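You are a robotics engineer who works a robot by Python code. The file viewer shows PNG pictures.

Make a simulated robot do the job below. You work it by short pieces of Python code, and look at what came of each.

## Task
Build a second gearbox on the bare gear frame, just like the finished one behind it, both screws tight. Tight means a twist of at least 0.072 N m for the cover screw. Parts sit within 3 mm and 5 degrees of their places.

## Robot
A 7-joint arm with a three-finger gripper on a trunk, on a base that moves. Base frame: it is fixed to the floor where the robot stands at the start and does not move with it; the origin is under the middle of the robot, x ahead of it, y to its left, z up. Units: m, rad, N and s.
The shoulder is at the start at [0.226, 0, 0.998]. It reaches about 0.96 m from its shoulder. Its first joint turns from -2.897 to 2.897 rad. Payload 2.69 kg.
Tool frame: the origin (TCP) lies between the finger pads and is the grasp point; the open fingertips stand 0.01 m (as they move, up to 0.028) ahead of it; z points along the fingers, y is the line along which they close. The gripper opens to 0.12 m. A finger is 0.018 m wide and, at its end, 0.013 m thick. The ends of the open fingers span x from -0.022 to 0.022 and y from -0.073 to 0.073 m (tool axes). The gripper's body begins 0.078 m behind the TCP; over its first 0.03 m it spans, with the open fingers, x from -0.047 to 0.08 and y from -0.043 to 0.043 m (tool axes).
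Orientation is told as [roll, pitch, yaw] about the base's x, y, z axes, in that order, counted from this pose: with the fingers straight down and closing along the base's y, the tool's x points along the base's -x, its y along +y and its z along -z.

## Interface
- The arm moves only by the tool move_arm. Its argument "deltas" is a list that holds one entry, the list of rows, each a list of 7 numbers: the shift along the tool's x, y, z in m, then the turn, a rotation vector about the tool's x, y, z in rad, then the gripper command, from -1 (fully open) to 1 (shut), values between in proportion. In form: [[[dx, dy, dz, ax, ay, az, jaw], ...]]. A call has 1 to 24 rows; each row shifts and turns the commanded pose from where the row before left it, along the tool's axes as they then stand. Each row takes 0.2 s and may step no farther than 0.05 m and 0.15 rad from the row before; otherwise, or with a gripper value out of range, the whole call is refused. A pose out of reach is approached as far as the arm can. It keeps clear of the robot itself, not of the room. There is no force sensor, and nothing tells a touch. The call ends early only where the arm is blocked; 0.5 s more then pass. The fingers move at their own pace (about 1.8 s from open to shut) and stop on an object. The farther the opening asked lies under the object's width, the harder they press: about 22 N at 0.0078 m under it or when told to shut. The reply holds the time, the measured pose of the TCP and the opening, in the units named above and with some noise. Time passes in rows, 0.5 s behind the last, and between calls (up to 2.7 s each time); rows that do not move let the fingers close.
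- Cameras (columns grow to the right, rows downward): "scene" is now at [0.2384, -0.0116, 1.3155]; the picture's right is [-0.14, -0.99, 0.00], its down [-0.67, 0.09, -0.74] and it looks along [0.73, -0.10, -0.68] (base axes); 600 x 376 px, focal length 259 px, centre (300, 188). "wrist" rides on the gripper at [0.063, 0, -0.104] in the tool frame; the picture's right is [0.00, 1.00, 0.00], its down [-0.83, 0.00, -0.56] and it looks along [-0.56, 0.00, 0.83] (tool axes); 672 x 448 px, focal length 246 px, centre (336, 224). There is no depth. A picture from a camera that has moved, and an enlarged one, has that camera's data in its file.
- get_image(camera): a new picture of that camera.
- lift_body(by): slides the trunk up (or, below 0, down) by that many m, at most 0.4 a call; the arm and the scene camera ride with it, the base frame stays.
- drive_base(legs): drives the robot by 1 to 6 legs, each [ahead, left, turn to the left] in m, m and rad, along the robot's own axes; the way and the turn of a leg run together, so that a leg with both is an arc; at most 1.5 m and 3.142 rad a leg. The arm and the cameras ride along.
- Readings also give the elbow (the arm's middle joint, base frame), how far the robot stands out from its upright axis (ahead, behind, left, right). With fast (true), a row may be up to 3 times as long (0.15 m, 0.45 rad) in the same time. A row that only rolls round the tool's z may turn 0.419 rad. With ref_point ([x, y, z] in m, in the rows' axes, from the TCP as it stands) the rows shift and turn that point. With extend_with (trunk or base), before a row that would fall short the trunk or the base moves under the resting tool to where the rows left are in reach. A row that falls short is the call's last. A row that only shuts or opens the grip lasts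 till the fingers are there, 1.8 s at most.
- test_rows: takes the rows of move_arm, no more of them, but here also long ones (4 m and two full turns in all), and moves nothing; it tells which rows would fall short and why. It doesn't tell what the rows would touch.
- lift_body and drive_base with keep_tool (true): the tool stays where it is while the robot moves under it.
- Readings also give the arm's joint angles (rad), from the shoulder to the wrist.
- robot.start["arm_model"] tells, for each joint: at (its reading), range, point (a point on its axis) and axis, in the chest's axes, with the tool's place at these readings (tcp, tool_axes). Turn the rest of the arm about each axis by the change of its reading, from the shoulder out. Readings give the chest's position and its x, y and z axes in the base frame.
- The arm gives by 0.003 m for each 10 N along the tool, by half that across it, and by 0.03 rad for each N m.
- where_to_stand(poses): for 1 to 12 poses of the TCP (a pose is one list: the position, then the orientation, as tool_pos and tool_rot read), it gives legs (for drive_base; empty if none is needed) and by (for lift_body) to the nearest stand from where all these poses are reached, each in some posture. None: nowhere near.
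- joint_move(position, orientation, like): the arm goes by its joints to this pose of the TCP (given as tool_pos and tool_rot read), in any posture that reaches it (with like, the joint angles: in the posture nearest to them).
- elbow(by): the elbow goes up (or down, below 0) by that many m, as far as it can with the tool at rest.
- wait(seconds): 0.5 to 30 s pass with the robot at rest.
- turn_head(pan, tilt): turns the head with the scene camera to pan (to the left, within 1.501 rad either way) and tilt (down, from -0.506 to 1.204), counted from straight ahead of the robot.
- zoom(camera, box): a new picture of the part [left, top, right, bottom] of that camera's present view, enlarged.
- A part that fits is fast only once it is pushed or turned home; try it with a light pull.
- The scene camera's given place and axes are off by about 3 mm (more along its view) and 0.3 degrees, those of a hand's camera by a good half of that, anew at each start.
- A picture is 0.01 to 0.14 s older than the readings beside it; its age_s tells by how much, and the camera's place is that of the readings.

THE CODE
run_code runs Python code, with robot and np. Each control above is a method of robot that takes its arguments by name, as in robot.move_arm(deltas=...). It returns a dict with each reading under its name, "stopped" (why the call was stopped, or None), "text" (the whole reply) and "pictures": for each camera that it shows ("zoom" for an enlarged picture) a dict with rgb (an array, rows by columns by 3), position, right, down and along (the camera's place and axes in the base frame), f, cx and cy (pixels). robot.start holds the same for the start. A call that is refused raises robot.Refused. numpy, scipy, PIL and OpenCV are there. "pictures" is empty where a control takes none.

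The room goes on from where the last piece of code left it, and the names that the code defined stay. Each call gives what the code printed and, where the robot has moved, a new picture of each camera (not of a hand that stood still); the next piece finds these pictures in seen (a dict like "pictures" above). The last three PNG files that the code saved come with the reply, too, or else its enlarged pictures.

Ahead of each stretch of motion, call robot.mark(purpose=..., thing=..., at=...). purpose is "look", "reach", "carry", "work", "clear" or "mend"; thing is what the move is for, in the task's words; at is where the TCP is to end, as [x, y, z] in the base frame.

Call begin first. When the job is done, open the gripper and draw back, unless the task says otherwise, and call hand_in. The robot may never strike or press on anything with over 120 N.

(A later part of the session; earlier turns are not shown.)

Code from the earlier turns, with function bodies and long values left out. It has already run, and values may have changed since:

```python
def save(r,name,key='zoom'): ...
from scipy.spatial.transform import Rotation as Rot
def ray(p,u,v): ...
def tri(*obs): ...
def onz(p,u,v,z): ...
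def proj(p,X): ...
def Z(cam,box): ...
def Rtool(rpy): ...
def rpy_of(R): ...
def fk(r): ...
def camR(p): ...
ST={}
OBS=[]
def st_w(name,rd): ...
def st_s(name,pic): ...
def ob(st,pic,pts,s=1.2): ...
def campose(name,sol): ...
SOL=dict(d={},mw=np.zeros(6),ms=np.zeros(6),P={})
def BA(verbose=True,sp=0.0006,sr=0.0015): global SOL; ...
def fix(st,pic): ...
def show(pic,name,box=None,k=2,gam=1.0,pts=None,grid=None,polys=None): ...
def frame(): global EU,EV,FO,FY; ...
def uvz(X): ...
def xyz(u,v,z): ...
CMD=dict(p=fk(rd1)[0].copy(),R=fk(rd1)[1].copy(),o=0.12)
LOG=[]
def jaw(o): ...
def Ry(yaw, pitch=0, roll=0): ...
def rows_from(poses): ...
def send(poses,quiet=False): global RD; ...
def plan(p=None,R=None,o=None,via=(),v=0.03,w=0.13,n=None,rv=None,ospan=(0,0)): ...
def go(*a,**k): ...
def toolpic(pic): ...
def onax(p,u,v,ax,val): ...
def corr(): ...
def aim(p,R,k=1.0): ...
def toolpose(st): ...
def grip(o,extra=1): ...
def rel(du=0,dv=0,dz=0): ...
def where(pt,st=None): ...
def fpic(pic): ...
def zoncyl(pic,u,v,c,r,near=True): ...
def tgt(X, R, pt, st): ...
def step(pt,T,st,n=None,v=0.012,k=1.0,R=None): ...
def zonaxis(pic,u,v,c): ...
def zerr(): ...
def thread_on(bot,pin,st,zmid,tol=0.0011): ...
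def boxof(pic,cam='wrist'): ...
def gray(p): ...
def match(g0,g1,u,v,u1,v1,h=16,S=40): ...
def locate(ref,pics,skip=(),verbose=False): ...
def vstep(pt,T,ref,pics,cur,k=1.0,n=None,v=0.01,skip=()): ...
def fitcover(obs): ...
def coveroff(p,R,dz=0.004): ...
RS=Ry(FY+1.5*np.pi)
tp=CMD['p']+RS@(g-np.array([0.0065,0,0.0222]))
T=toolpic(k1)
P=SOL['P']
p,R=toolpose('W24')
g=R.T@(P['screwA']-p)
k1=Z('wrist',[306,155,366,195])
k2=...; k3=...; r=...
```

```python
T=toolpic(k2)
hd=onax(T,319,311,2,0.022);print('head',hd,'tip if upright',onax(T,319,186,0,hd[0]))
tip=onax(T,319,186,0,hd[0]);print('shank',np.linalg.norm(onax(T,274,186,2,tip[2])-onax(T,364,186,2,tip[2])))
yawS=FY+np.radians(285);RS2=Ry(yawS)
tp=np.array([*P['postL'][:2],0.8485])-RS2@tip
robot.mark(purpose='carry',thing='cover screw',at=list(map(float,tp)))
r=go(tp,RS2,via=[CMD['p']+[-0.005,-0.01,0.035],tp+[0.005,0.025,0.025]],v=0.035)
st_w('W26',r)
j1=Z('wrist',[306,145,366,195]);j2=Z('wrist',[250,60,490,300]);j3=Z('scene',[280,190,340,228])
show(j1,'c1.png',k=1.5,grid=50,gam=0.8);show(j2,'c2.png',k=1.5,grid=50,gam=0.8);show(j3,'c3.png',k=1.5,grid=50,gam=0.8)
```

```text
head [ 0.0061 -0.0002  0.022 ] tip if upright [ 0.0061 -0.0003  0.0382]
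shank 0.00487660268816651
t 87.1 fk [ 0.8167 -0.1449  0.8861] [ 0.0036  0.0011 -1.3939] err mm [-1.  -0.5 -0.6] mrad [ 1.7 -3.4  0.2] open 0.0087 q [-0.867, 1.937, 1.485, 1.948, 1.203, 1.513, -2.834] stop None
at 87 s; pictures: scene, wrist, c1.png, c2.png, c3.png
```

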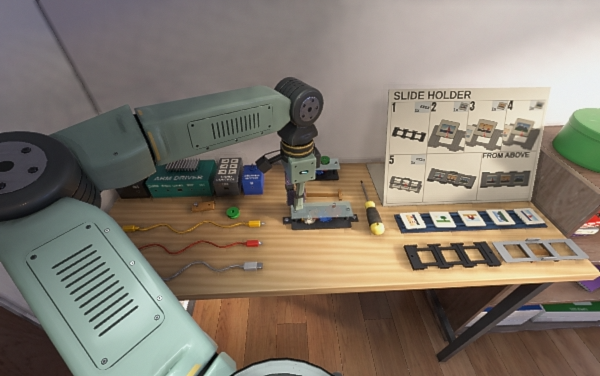

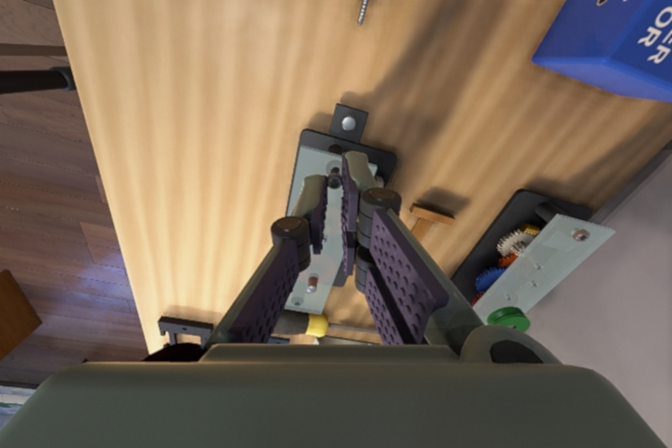

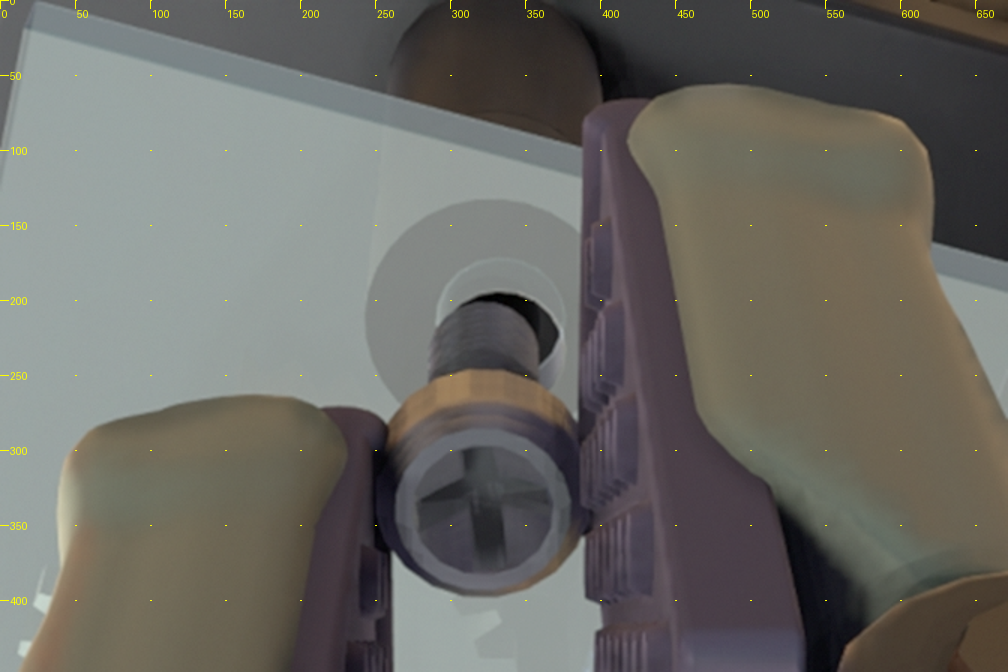

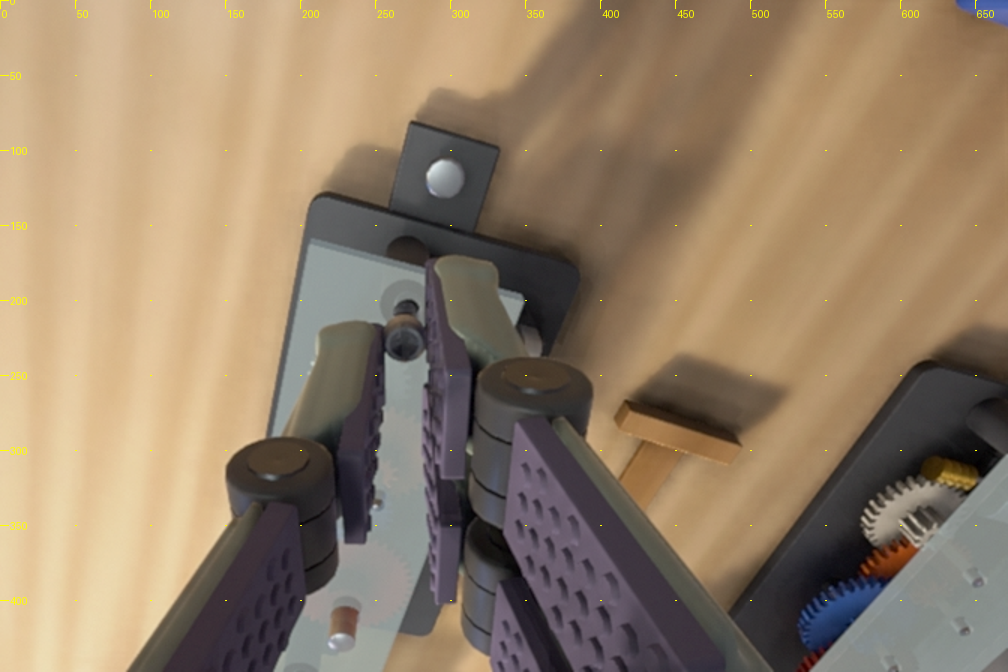

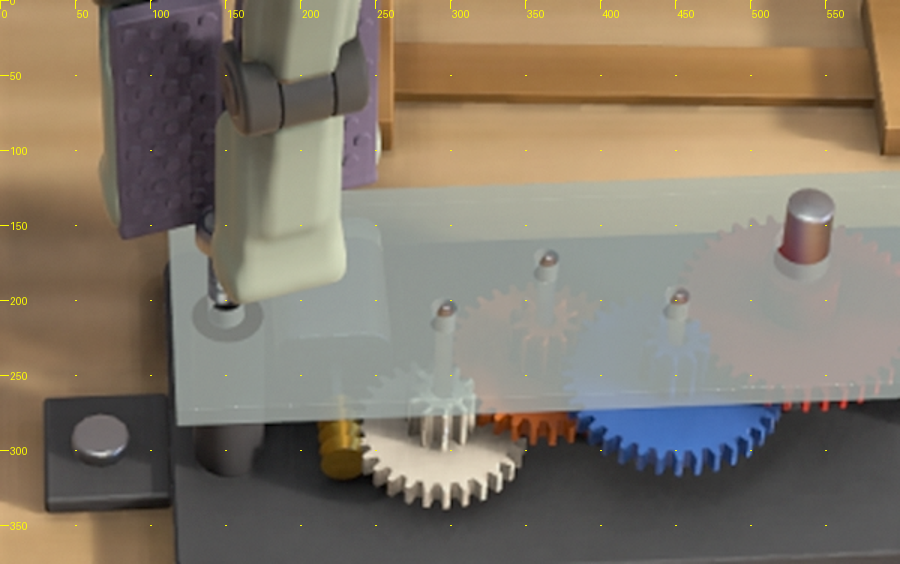

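```python
ob('W26',j1,dict(postL=(329,215)),s=2.5)
ob('W26',j2,dict(boltL=(297,118),shaft=(228,428)),s=1.2)
st_s('S26',j3);ob('S26',j3,dict(pin1=(298,205),pin2=(366,170),pin3=(454.5,196),postL=(152,211),boltL=(67.5,292),shaft=(540,134)),s=1.5)
BA(verbose=False,sp=0.0008,sr=0.002);frame();P=SOL['P'];p,R=toolpose('W26');print(SOL['d']['W26'])
g=R.T@(P['postL']-p);print('post in tool',g,'tip',tip, uvz(p+R@tip))
print('scene sees tip at',proj(fix('S26',j3),p+R@tip),'head',proj(fix('S26',j3),p+R@hd))
j4=Z('scene',[288,200,304,216]);show(j4,'c1.png',k=1.5,grid=50,gam=0.8,pts=[proj(fix('S26',j4),p+R@x) for x in (tip,hd,g)])
```

```text
rms 0.4818754294908959 mw [ 0.001   0.0003  0.0002 -0.0026 -0.0005 -0.0022] ms [ 0.0006  0.0003 -0.0017 -0.0009  0.0062 -0.0047]
[ 0.0002  0.0014  0.     -0.0002 -0.      0.0002]
post in tool [0.005  0.0002 0.0457] tip [ 0.0061 -0.0003  0.0382] [ 0.0669 -0.0007  0.848 ]
scene sees tip at [148.0829 192.4611] head [147.6421 147.0942]
at 87 s; pictures: c1.png
```

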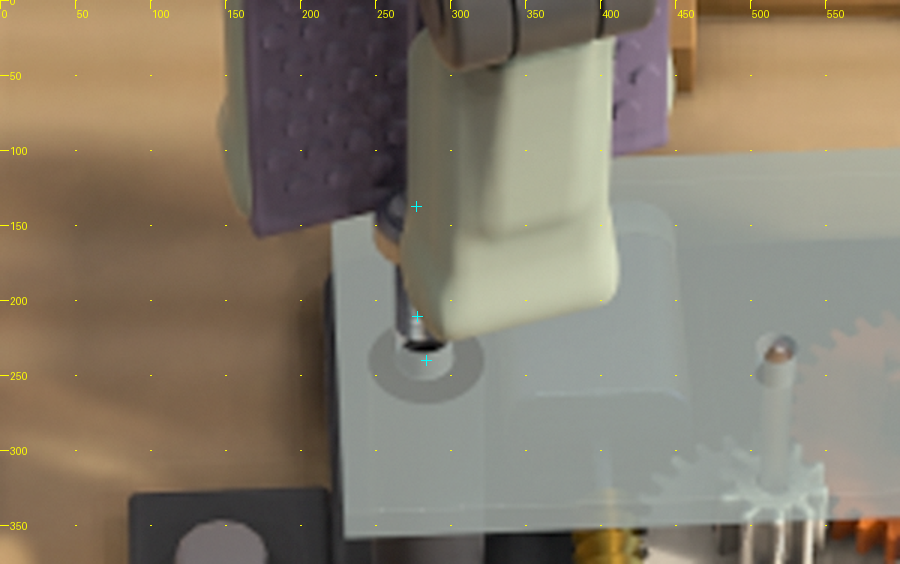

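```python
r=go(CMD['p']+RS2@np.array([-0.0011,0.0005,0.0028]),n=1)
j1=Z('wrist',[306,145,366,195]);T=toolpic(j1)
th=np.linspace(0,2*np.pi,60)
def circ(pic,c,r,R=np.eye(3)): return [tuple(proj(pic,np.array(c)+R@[r*np.cos(t),r*np.sin(t),0])) for t in th]
show(j1,'c1.png',k=1.5,grid=50,gam=0.8,polys=[circ(T,[tip[0],tip[1],0.0429],0.00595)])
j4=Z('scene',[288,200,304,216]);show(j4,'c2.png',k=1.5,grid=50,gam=0.8)
```

```text
t 87.8 fk [ 0.817  -0.1443  0.8829] [ 0.0009  0.0021 -1.3926] err mm [-1.4  1.2 -0.9] mrad [ 2.3 -0.5  1.5] open 0.0087 q [-0.866, 1.934, 1.492, 1.948, 1.206, 1.51, -2.834] stop None
at 88 s; pictures: scene, wrist, c1.png, c2.png
```

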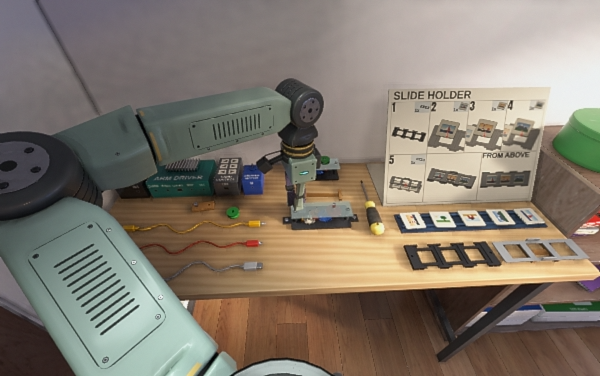

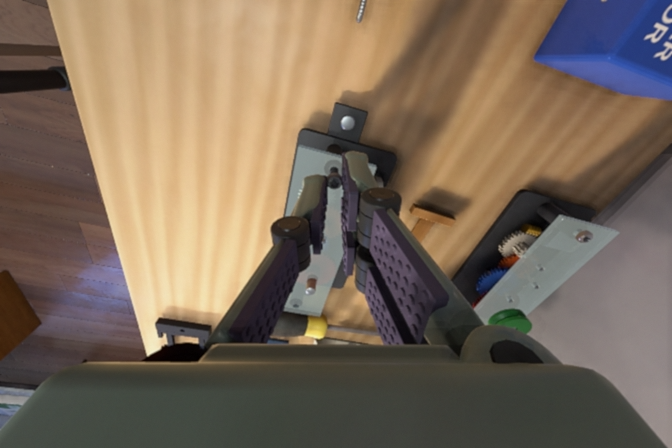

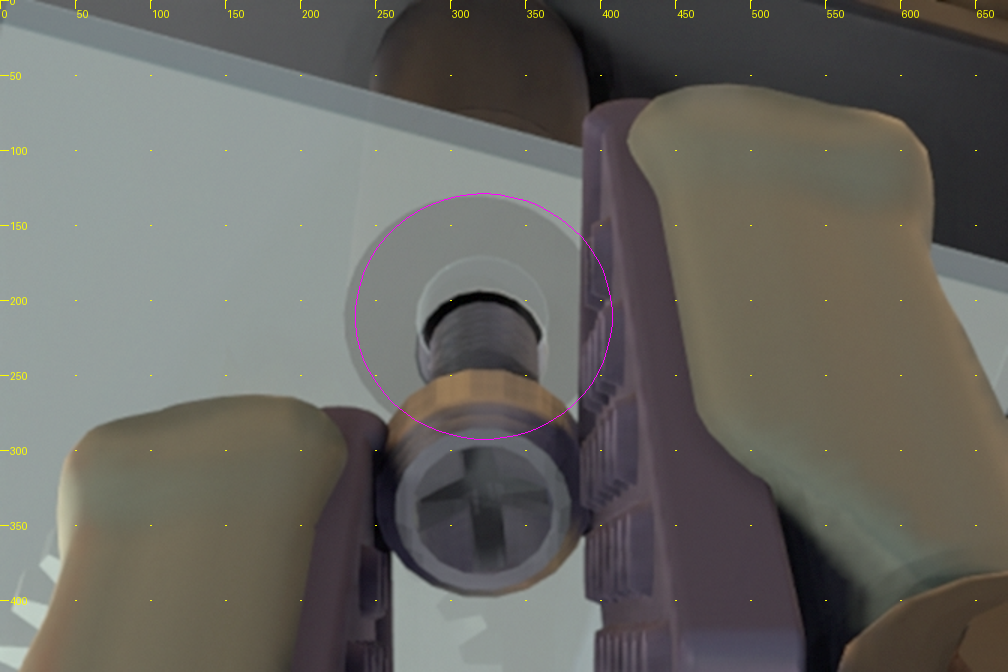

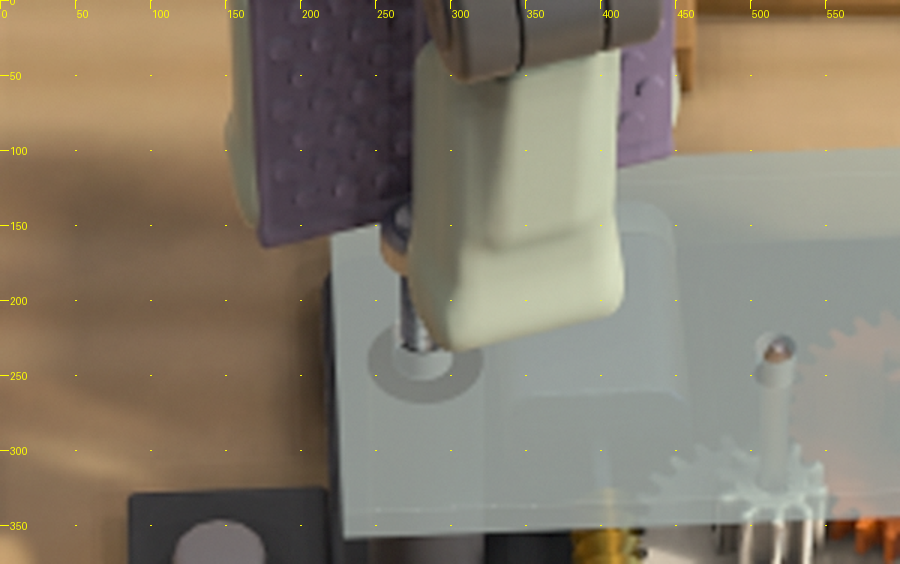

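```python
r=go(CMD['p']+RS2@np.array([0,-0.0002,0.0062]),n=3)
j1=Z('wrist',[306,145,366,195]);T=toolpic(j1)
show(j1,'c1.png',k=1.5,grid=50,gam=0.8,polys=[circ(T,[tip[0],tip[1],0.0367],0.00595)])
j4=Z('scene',[288,200,304,216]);show(j4,'c2.png',k=1.5,grid=50,gam=0.8)
```

```text
t 88.6 fk [ 0.817  -0.1454  0.8772] [ 0.0009  0.0026 -1.394 ] err mm [-1.2  0.1 -0.5] mrad [ 2.8 -0.5  0.1] open 0.0087 q [-0.862, 1.929, 1.503, 1.953, 1.215, 1.501, -2.838] stop None
at 89 s; pictures: scene, wrist, c1.png, c2.png
```

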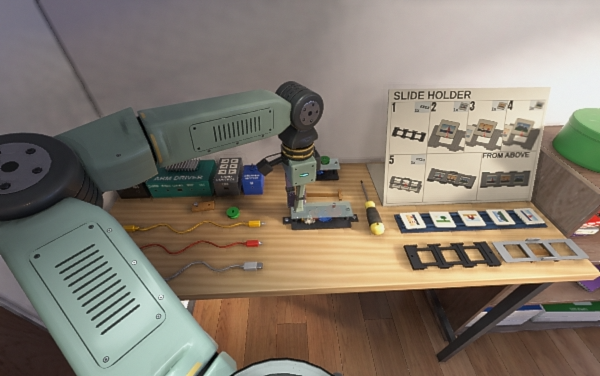

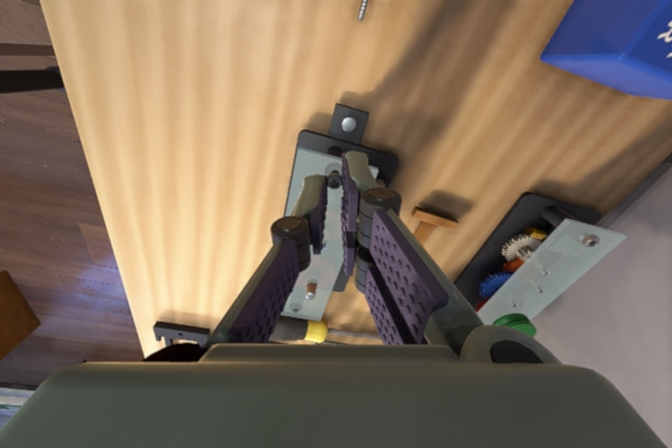

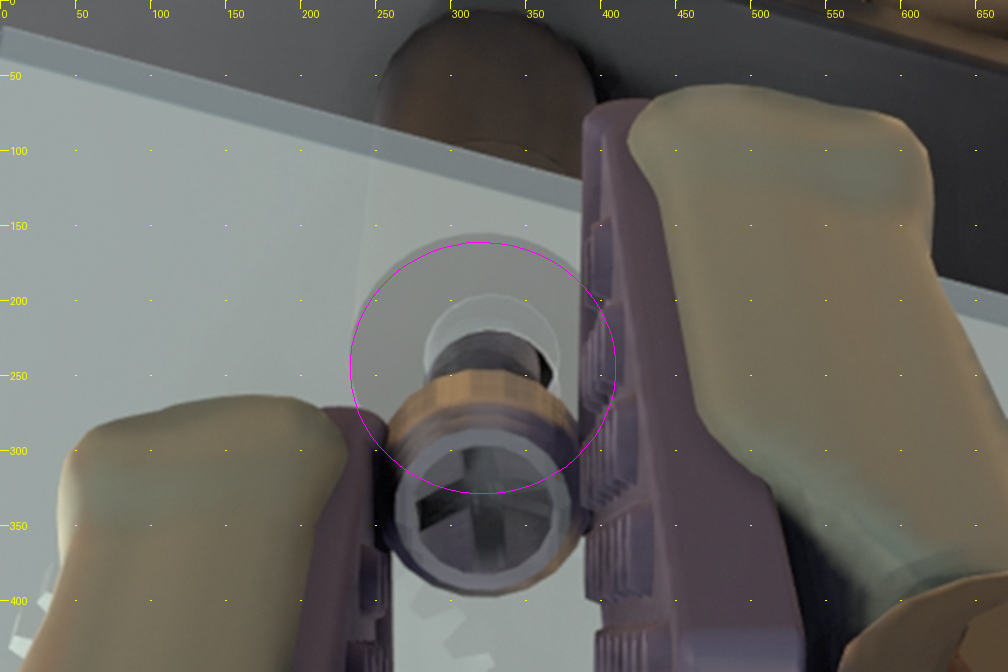

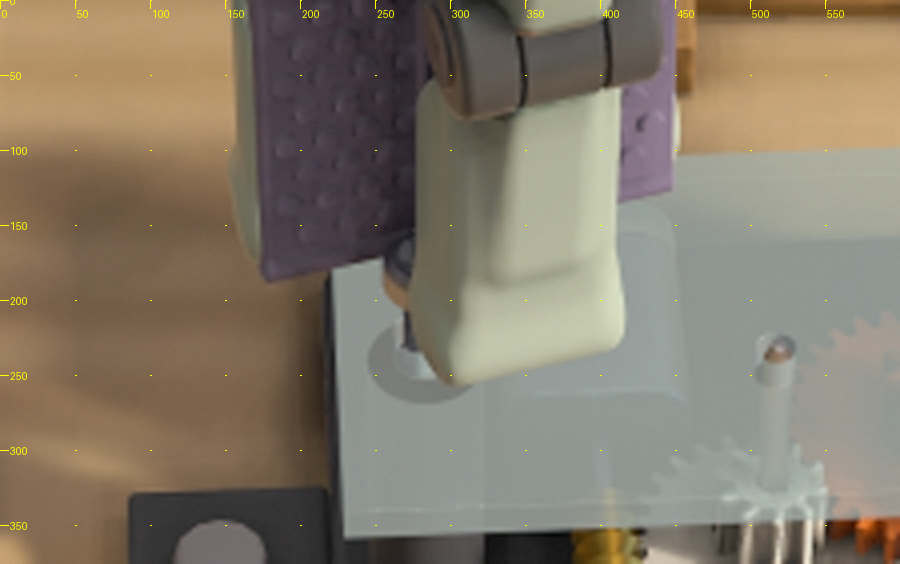

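```python
def spin_poses(ang,ref,feed=0.0,o=None,w=0.3,shift=(0,0,0)):
    # ang>0: clockwise from above, about the vertical through tool point ref
    o=CMD['o'] if o is None else o
    n=int(np.ceil(abs(ang)/w/0.9));t=np.arange(n+1)/n;a=0.1
    e=np.where(t<a,t*t/(2*a),np.where(t>1-a,1-a-(1-t)**2/(2*a),t-a/2))/(1-a)
    c=CMD['p']+CMD['R']@np.array(ref);out=[]
    for k in range(1,n+1):
        R_=Rot.from_rotvec([0,0,-ang*e[k]]).as_matrix()@CMD['R']
        out.append((c+(np.array(shift)-[0,0,feed])*e[k]-R_@np.array(ref),R_,o))
    return out
def sendf(poses,quiet=False):
    global RD
    assert len(poses)<=24
    r=robot.move_arm(deltas=[rows_from(poses)],fast=True)
    CMD.update(p=poses[-1][0].copy(),R=poses[-1][1].copy(),o=poses[-1][2]);RD=r
    p,R=fk(r);LOG.append((dict(CMD),{k:v for k,v in r.items() if k!='pictures'}))
    print('t',r['t'],'fk',p,rpy_of(R),'err mm',((p-CMD['p'])*1000).round(1),'mrad',(Rot.from_matrix(R@CMD['R'].T).as_rotvec()*1000).round(1),'open',r['opening'],'q',r['joint angles'],'stop',r['stopped'])
    if r['stopped']: print(r['text'])
    return r
ref=np.array([tip[0],tip[1],0.03])
ps=spin_poses(5.6,ref,feed=0.0016,w=0.28)
print(len(ps),robot.test_rows(deltas=[rows_from(ps)])['text'])
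```

```text
23 every row is in reach
at 89 s; pictures: scene, wrist
```

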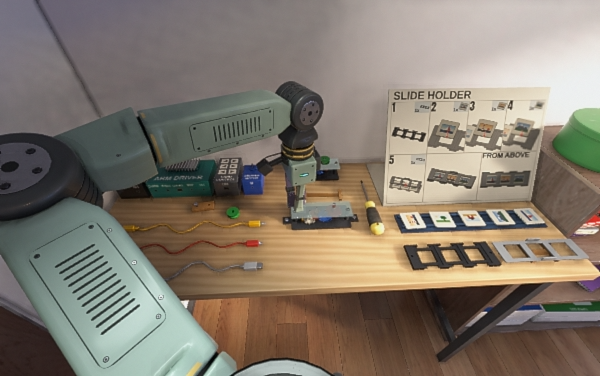

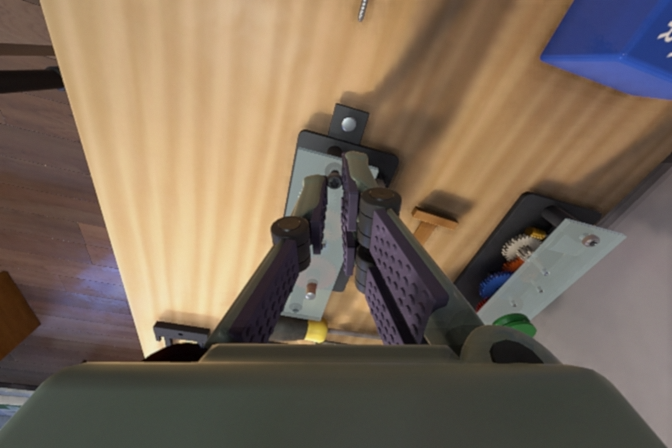

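```python
robot.mark(purpose='work',thing='cover screw',at=list(map(float,ps[-1][0])))
r=sendf(ps)
j1=Z('wrist',[306,145,366,195]);T=toolpic(j1)
show(j1,'c1.png',k=1.5,grid=50,gam=0.8,polys=[circ(T,[tip[0],tip[1],0.0367],0.00595)])
j4=Z('scene',[288,200,304,216]);show(j4,'c2.png',k=1.5,grid=50,gam=0.8)
```

```text
t 93.5 fk [ 0.8218 -0.1433  0.8761] [ 0.004   0.0002 -0.7092] err mm [ 0.2 -0.   0. ] mrad [ 3.2 -2.5  1.7] open 0.0087 q [-0.827, 1.686, 1.354, 1.946, 1.386, 1.73, 2.705] stop None
at 93 s; pictures: scene, wrist, c1.png, c2.png
```

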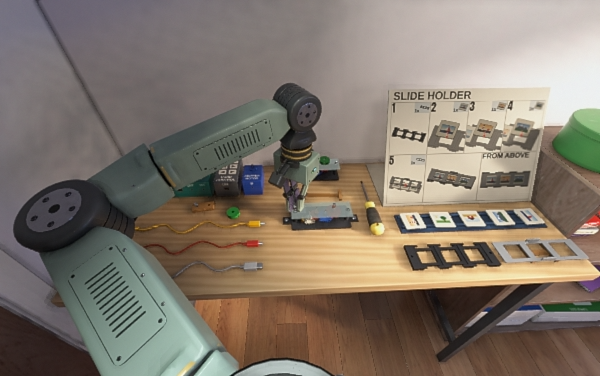

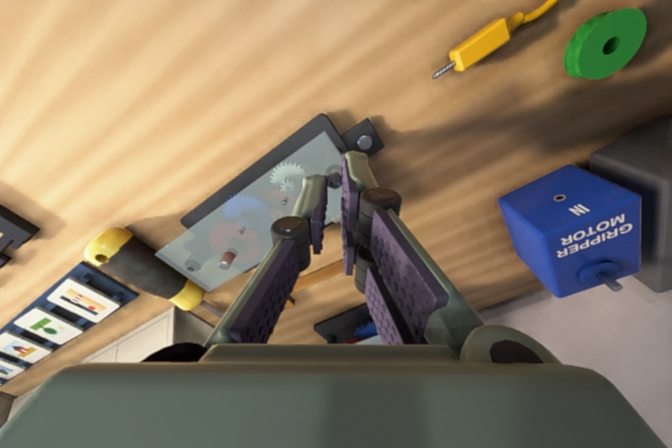

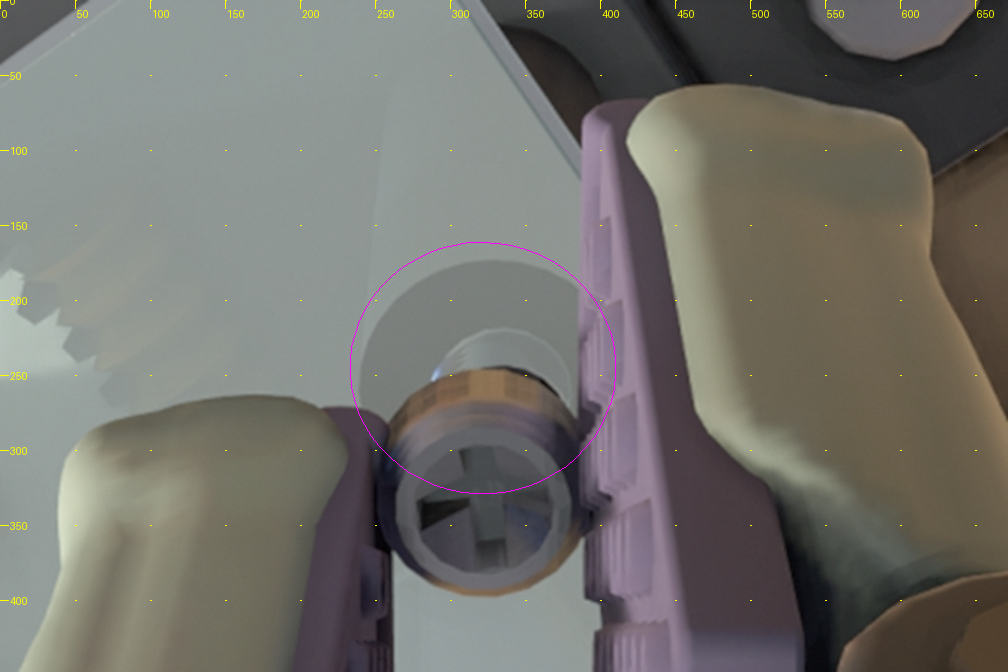

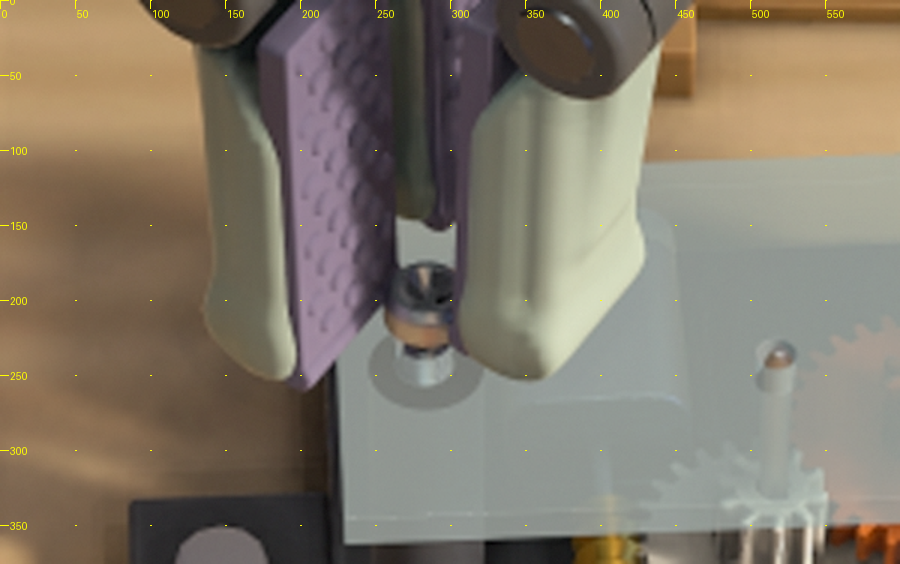

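```python
r=go(CMD['p']+CMD['R']@np.array([0,0.0003,0.0025]),n=2)
j1=Z('wrist',[306,145,366,195]);T=toolpic(j1)
show(j1,'c1.png',k=1.5,grid=50,gam=0.8,polys=[circ(T,[tip[0],tip[1],0.0346],0.00595)])
j4=Z('scene',[288,200,304,216]);show(j4,'c2.png',k=1.5,grid=50,gam=0.8)
```

```text
t 94.1 fk [ 0.8219 -0.143   0.8755] [ 0.0043  0.0017 -0.7117] err mm [0.1 0.1 2. ] mrad [ 4.3 -1.5 -0.8] open 0.0087 q [-0.826, 1.684, 1.356, 1.944, 1.388, 1.731, 2.709] stop None
at 94 s; pictures: scene, wrist, c1.png, c2.png
```

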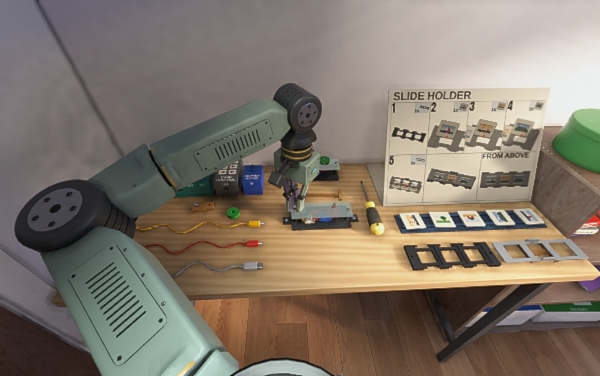

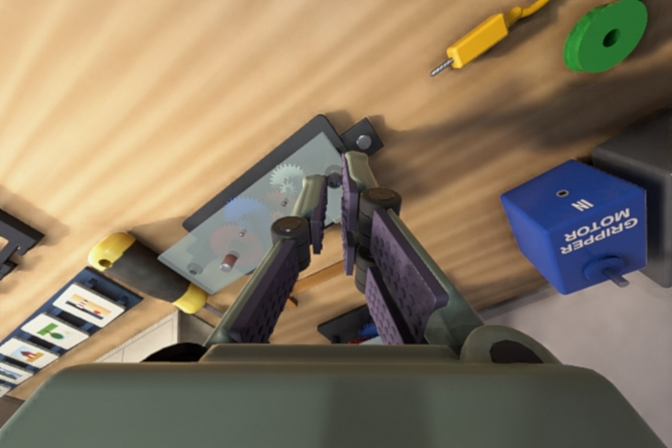

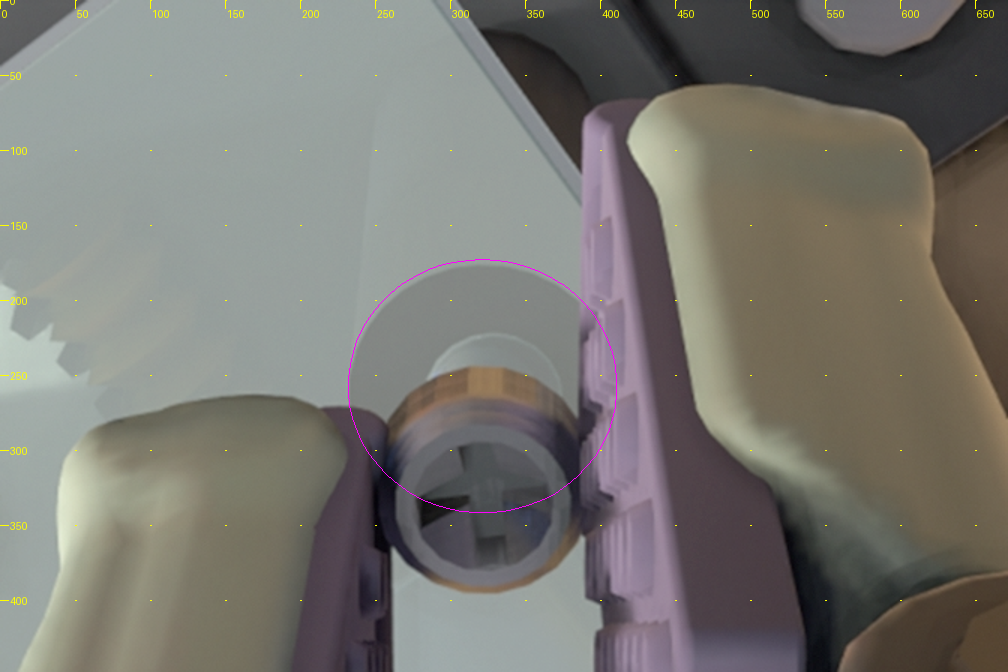

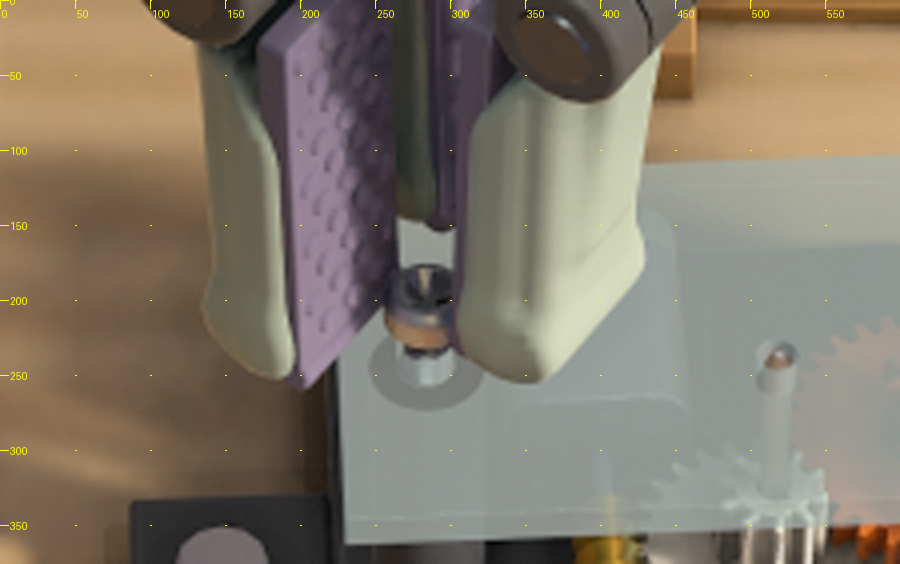

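```python
p1=rel(0,0,0.002)
send([(p1,CMD['R'],0.0),(p1,CMD['R'],0.015)],quiet=True)
r=sendf(spin_poses(-5.6,ref,w=0.4))
j1=Z('wrist',[306,145,366,195]);T=toolpic(j1)
show(j1,'c1.png',k=1.5,grid=50,gam=0.8,polys=[circ(T,[tip[0],tip[1],0.0346],0.00595),circ(T,hd,0.0034)])
```

```text
t 98.5 fk [ 0.8184 -0.1459  0.8755] [-0.0001  0.0014 -1.3926] err mm [ 0.  -0.6 -0. ] mrad [1.3 0.3 1.5] open 0.015 q [-0.862, 1.984, 1.545, 1.95, 1.176, 1.445, -2.817] stop None
at 98 s; pictures: scene, wrist, c1.png
```

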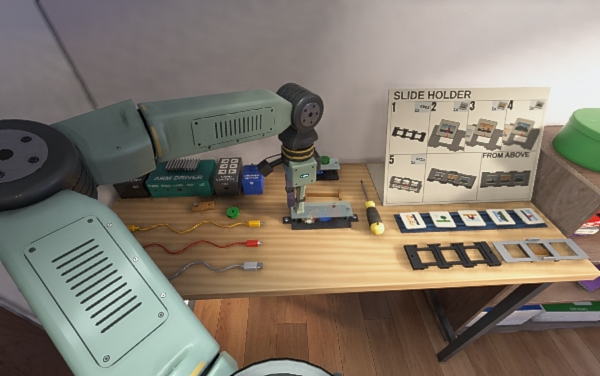

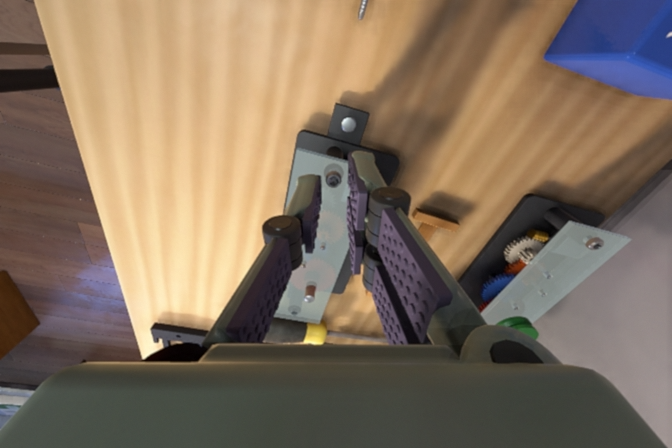

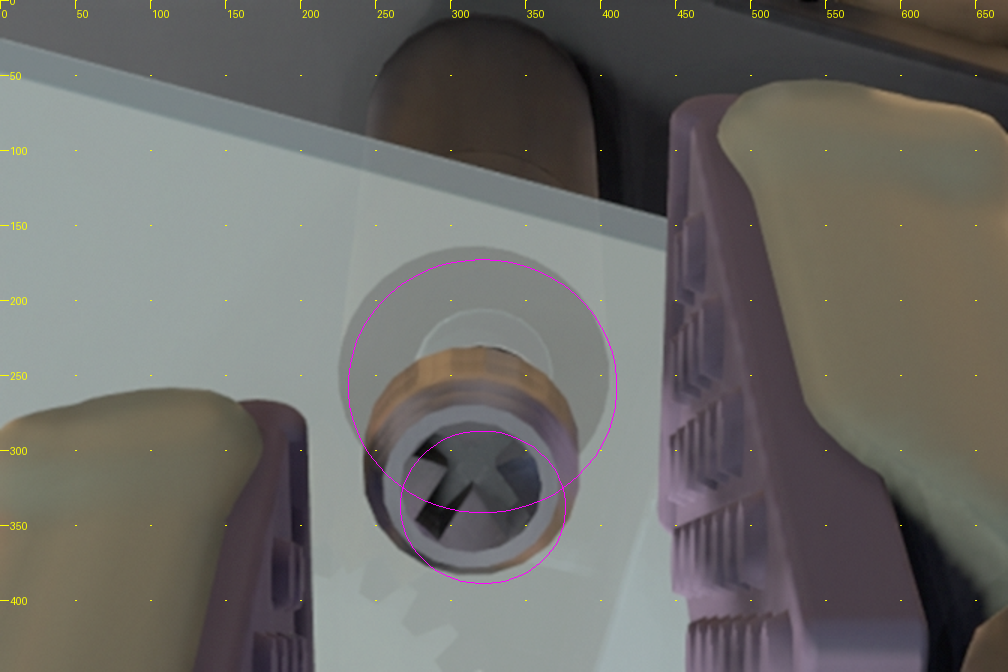

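```python
def look(name='c1.png',zr=0.0346):
    j=Z('wrist',[306,145,366,195]);T=toolpic(j)
    show(j,name,k=1.5,grid=50,gam=0.8,polys=[circ(T,[ref[0],ref[1],zr],0.00595),circ(T,[ref[0],ref[1],0.022],0.0034)]);return j
p1=CMD['p']+CMD['R']@np.array([0.0005,-0.0004,0])
send([(p1,CMD['R'],0.015),(p1,CMD['R'],0.0)],quiet=True)
look('c1.png')
r=sendf(spin_poses(5.6,ref,feed=0.0015,w=0.28))
look('c2.png')
j4=Z('scene',[288,200,304,216]);show(j4,'c3.png',k=1.5,grid=50,gam=0.8)
```

```text
t 104.2 fk [ 0.8212 -0.1436  0.8731] [ 0.0037  0.0031 -0.7145] err mm [-0.1 -0.9 -0.9] mrad [ 4.8 -0.1 -3.6] open 0.0093 q [-0.822, 1.672, 1.347, 1.943, 1.395, 1.745, 2.709] stop None
at 104 s; pictures: scene, wrist, c1.png, c2.png, c3.png
```

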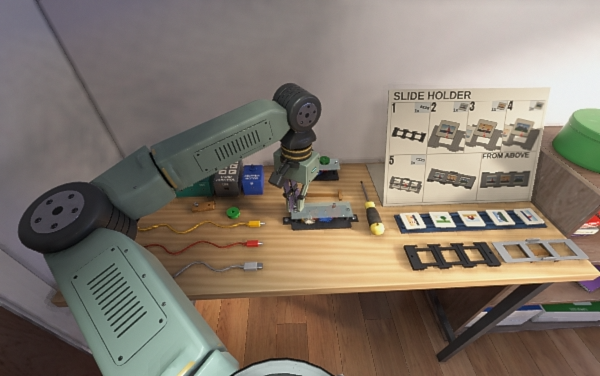

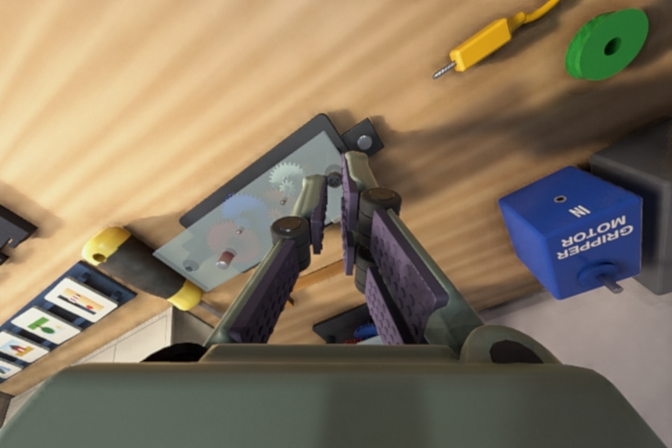

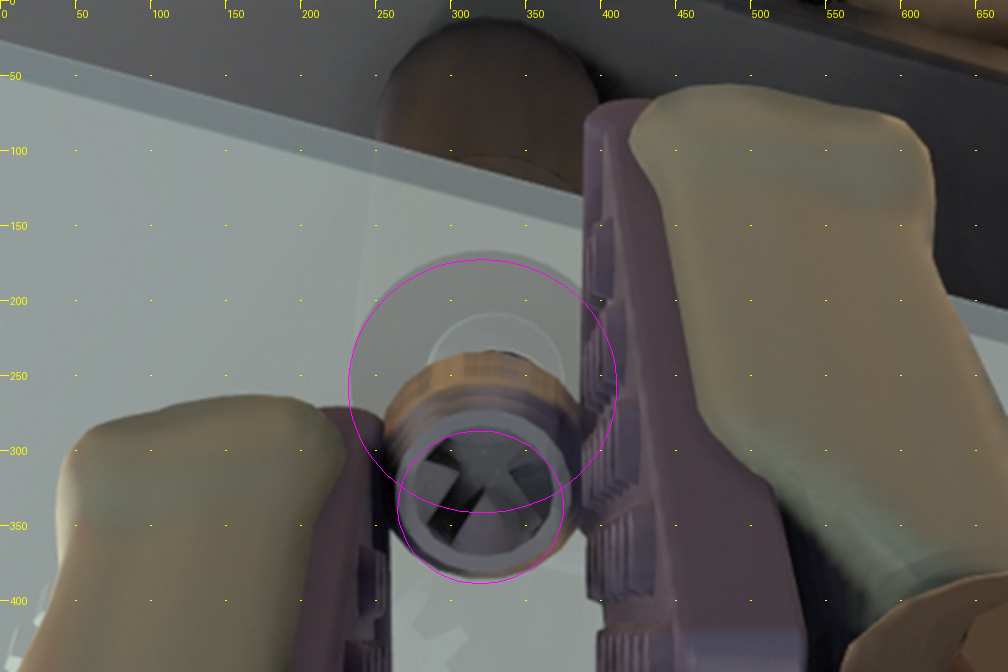

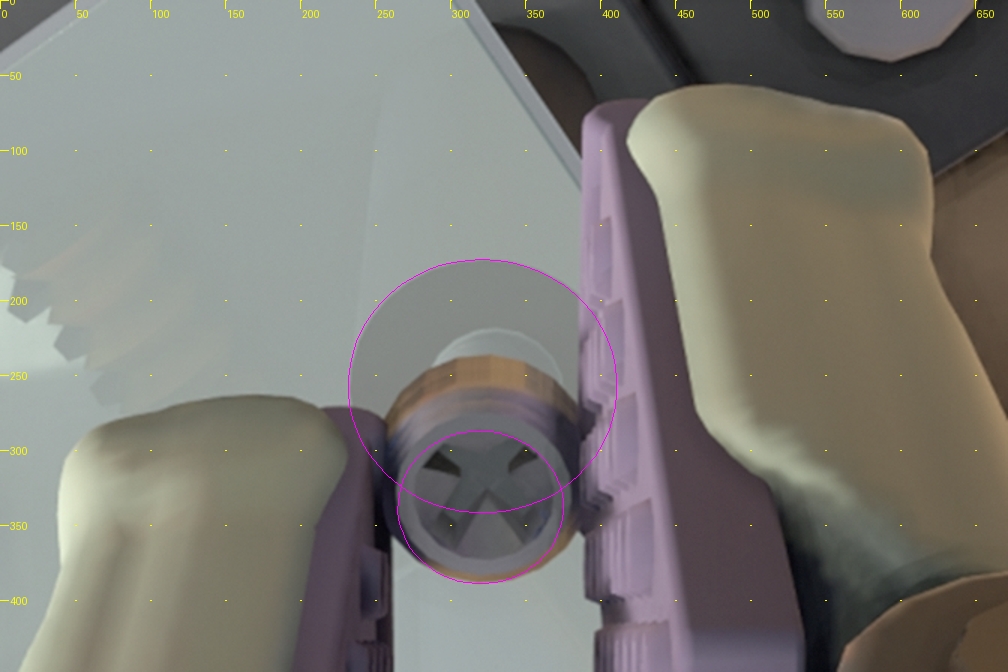

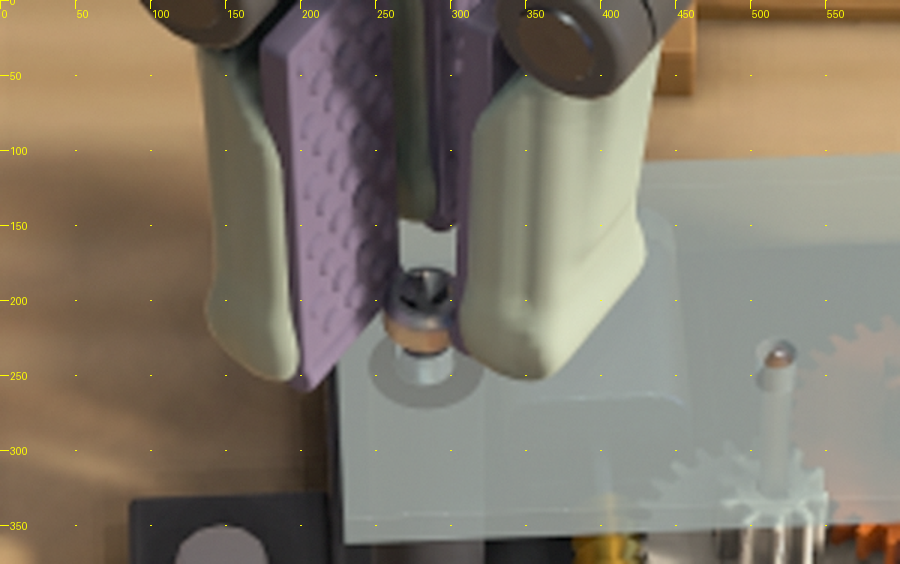

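```python
st_w('W27',RD)
n1=Z('wrist',[140,100,400,273]);n2=Z('wrist',[470,0,672,135]);n3=Z('scene',[280,190,340,228])
show(n1,'c1.png',k=2,grid=50,gam=0.8);show(n2,'c2.png',k=1.2,grid=50);show(n3,'c3.png',k=1.5,grid=50,gam=0.8)
```

```text
at 104 s; pictures: c1.png, c2.png, c3.png
```

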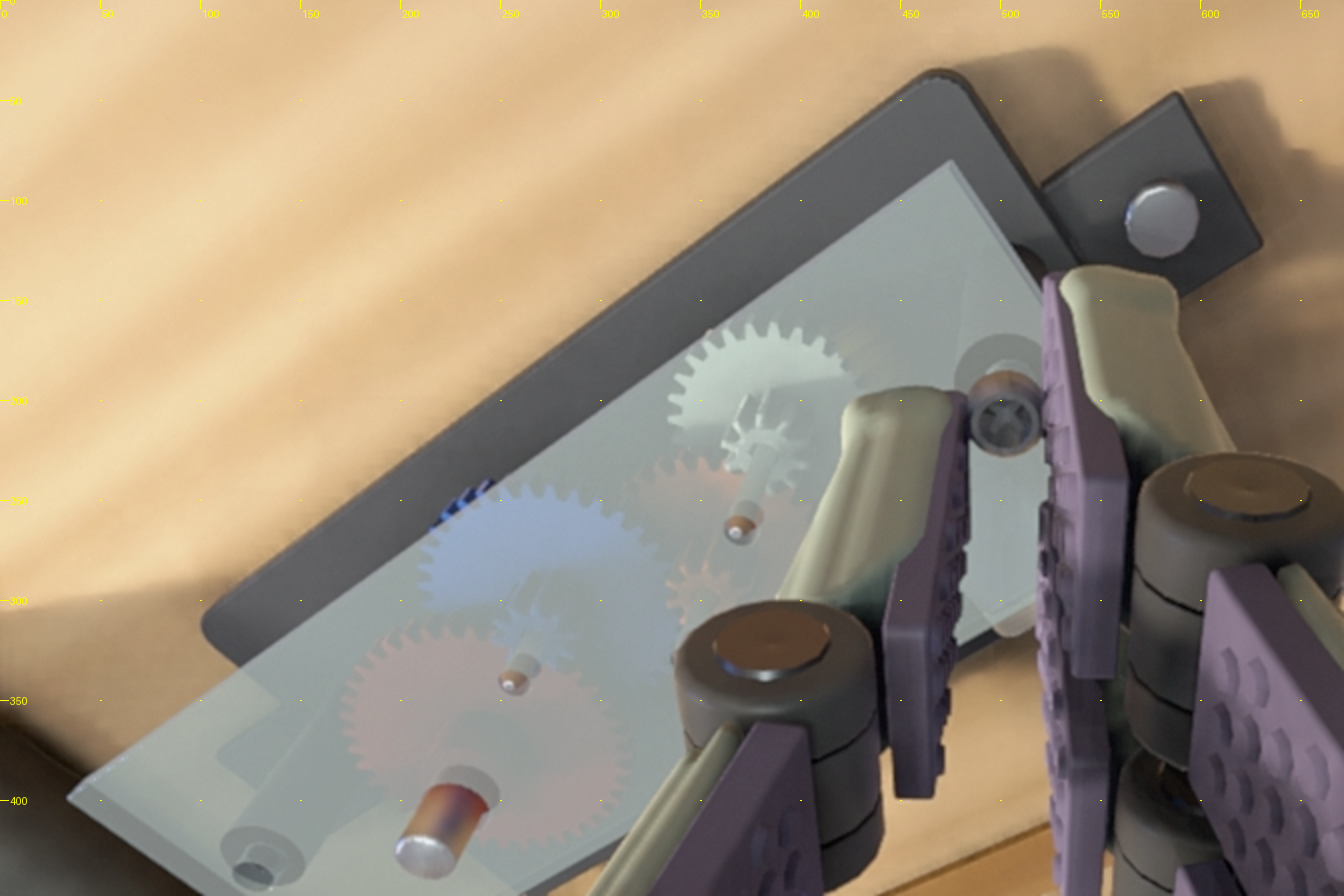

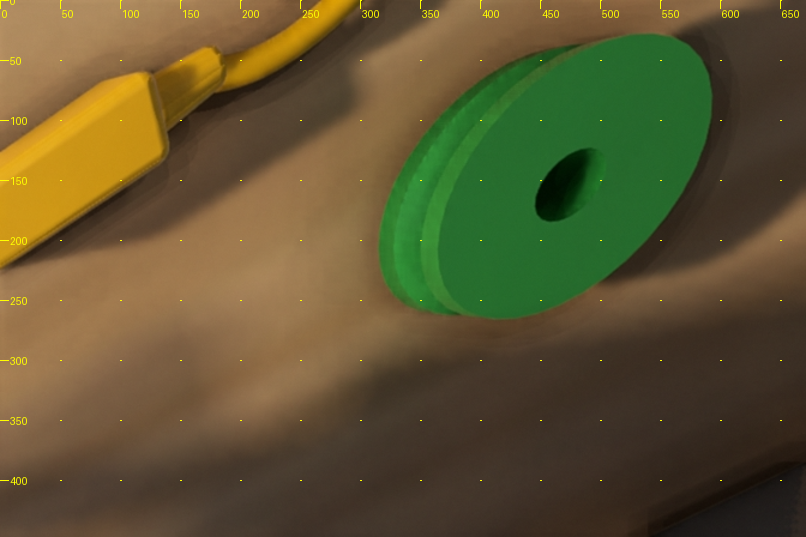

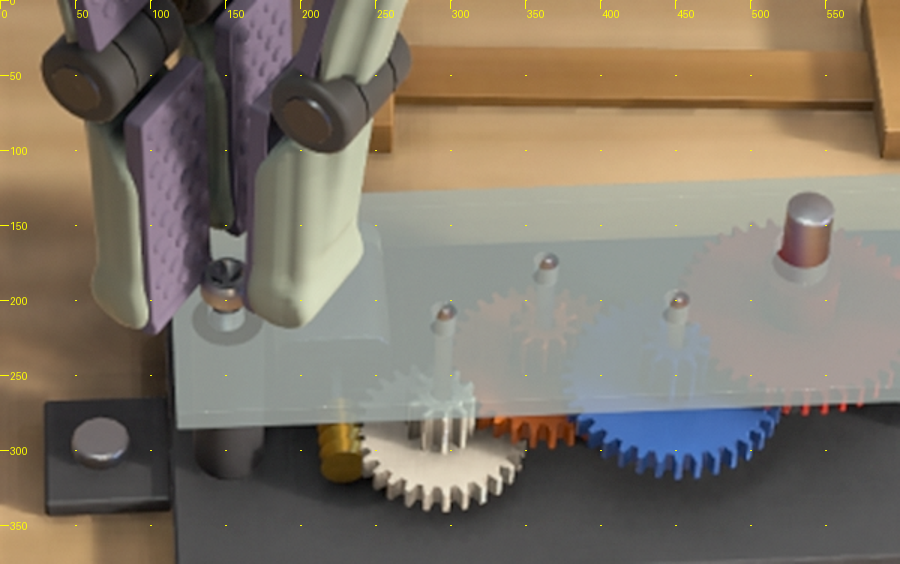

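```python
ob('W27',n1,dict(boltL=(581,111),pin1=(368,266),pin3=(254.5,342.5),shaft=(211,428),postR=(131.5,429),hd27=(502,210)),s=1.0)
ob('W27',n2,dict(pulley=(474,154)),s=2)
st_s('S27',n3);ob('S27',n3,dict(pin1=(298,207.5),pin2=(366,173),pin3=(454.5,198.5),postL=(152,213.5),boltL=(67.5,294.5),shaft=(540,137),hd27=(151.5,182)),s=1.5)
BA(verbose=False,sp=0.001,sr=0.002);frame();P=SOL['P'];p,R=toolpose('W27');print(SOL['d']['W27'],'true',p,'cmd',CMD['p'])
print('head',uvz(P['hd27']),R.T@(P['hd27']-p),'post',uvz(P['postL']),R.T@(P['postL']-p),'model',uvz(P['mscrewL']),uvz(P['mscrewR']))
print(tri((fix('S27',n3),101,222),(fix('W27',n1),522,137)))
```

```text
rms 0.48881462775756856 mw [ 0.0011  0.0004  0.0001 -0.0029 -0.0007 -0.0024] ms [ 0.0006  0.0005 -0.0016 -0.0005  0.0063 -0.0043]
  bad W27 shaft [0.8798 2.7127]
[ 0.0003  0.0008  0.001  -0.0013  0.0014  0.0287] true [ 0.8216 -0.1428  0.8742] cmd [ 0.8214 -0.1427  0.8741]
head [ 0.0661 -0.0005  0.8524] [ 0.0072 -0.0002  0.0218] post [ 0.0659 -0.      0.8405] [ 0.0066 -0.0001  0.0337] model [0.0663 0.1837 0.8484] [-0.0653  0.1848  0.8479]
(array([ 0.8067, -0.1253,  0.85  ]), array([0.0005, 0.0005]))
at 104 s; pictures: none, as the robot has not moved
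```

```python
ST.pop('W27');OBS[:]=[o for o in OBS if o[0]!='W27' and o[1]!='hd27'];SOL['d'].pop('W27')
def back(ang,up=0.0):
    ps=spin_poses(-ang,ref,feed=-up,o=0.015,w=0.42)
    return sendf([(CMD['p'],CMD['R'],0.015)]+ps+[ps[-1]])
def drive(ang,feed,w=0.33):
    ps=spin_poses(ang,ref,feed=feed,o=0.0,w=w)
    return sendf([(CMD['p'],CMD['R'],0.0)]+ps+[ps[-1]])
back(5.68);look('c1.png',0.0337)
drive(5.85,0.00075);look('c2.png',0.033)
back(5.85);look('c3.png',0.033)
```

```text
t 108.2 fk [ 0.8179 -0.1459  0.8722] [ 0.      0.0008 -1.3115] err mm [-0.5 -1.1 -1.8] mrad [0.8 0.2 2.6] open 0.0151 q [-0.86, 1.95, 1.532, 1.955, 1.204, 1.466, -2.913] stop None
t 113.2 fk [ 0.8214 -0.1431  0.873 ] [ 0.0037  0.0002 -0.8861] err mm [ 0.7  0.4 -0.3] mrad [ 2.5 -2.7 -5.2] open 0.0087 q [-0.819, 1.641, 1.333, 1.951, 1.419, 1.765, 2.873] stop None
t 117.2 fk [ 0.8195 -0.1445  0.8735] [ 0.0019  0.0029 -1.3149] err mm [1.2 0.2 0.2] mrad [ 3.3 -1.1 -0.8] open 0.0149 q [-0.86, 1.953, 1.531, 1.953, 1.203, 1.468, -2.908] stop None
at 117 s; pictures: scene, wrist, c1.png, c2.png, c3.png
```

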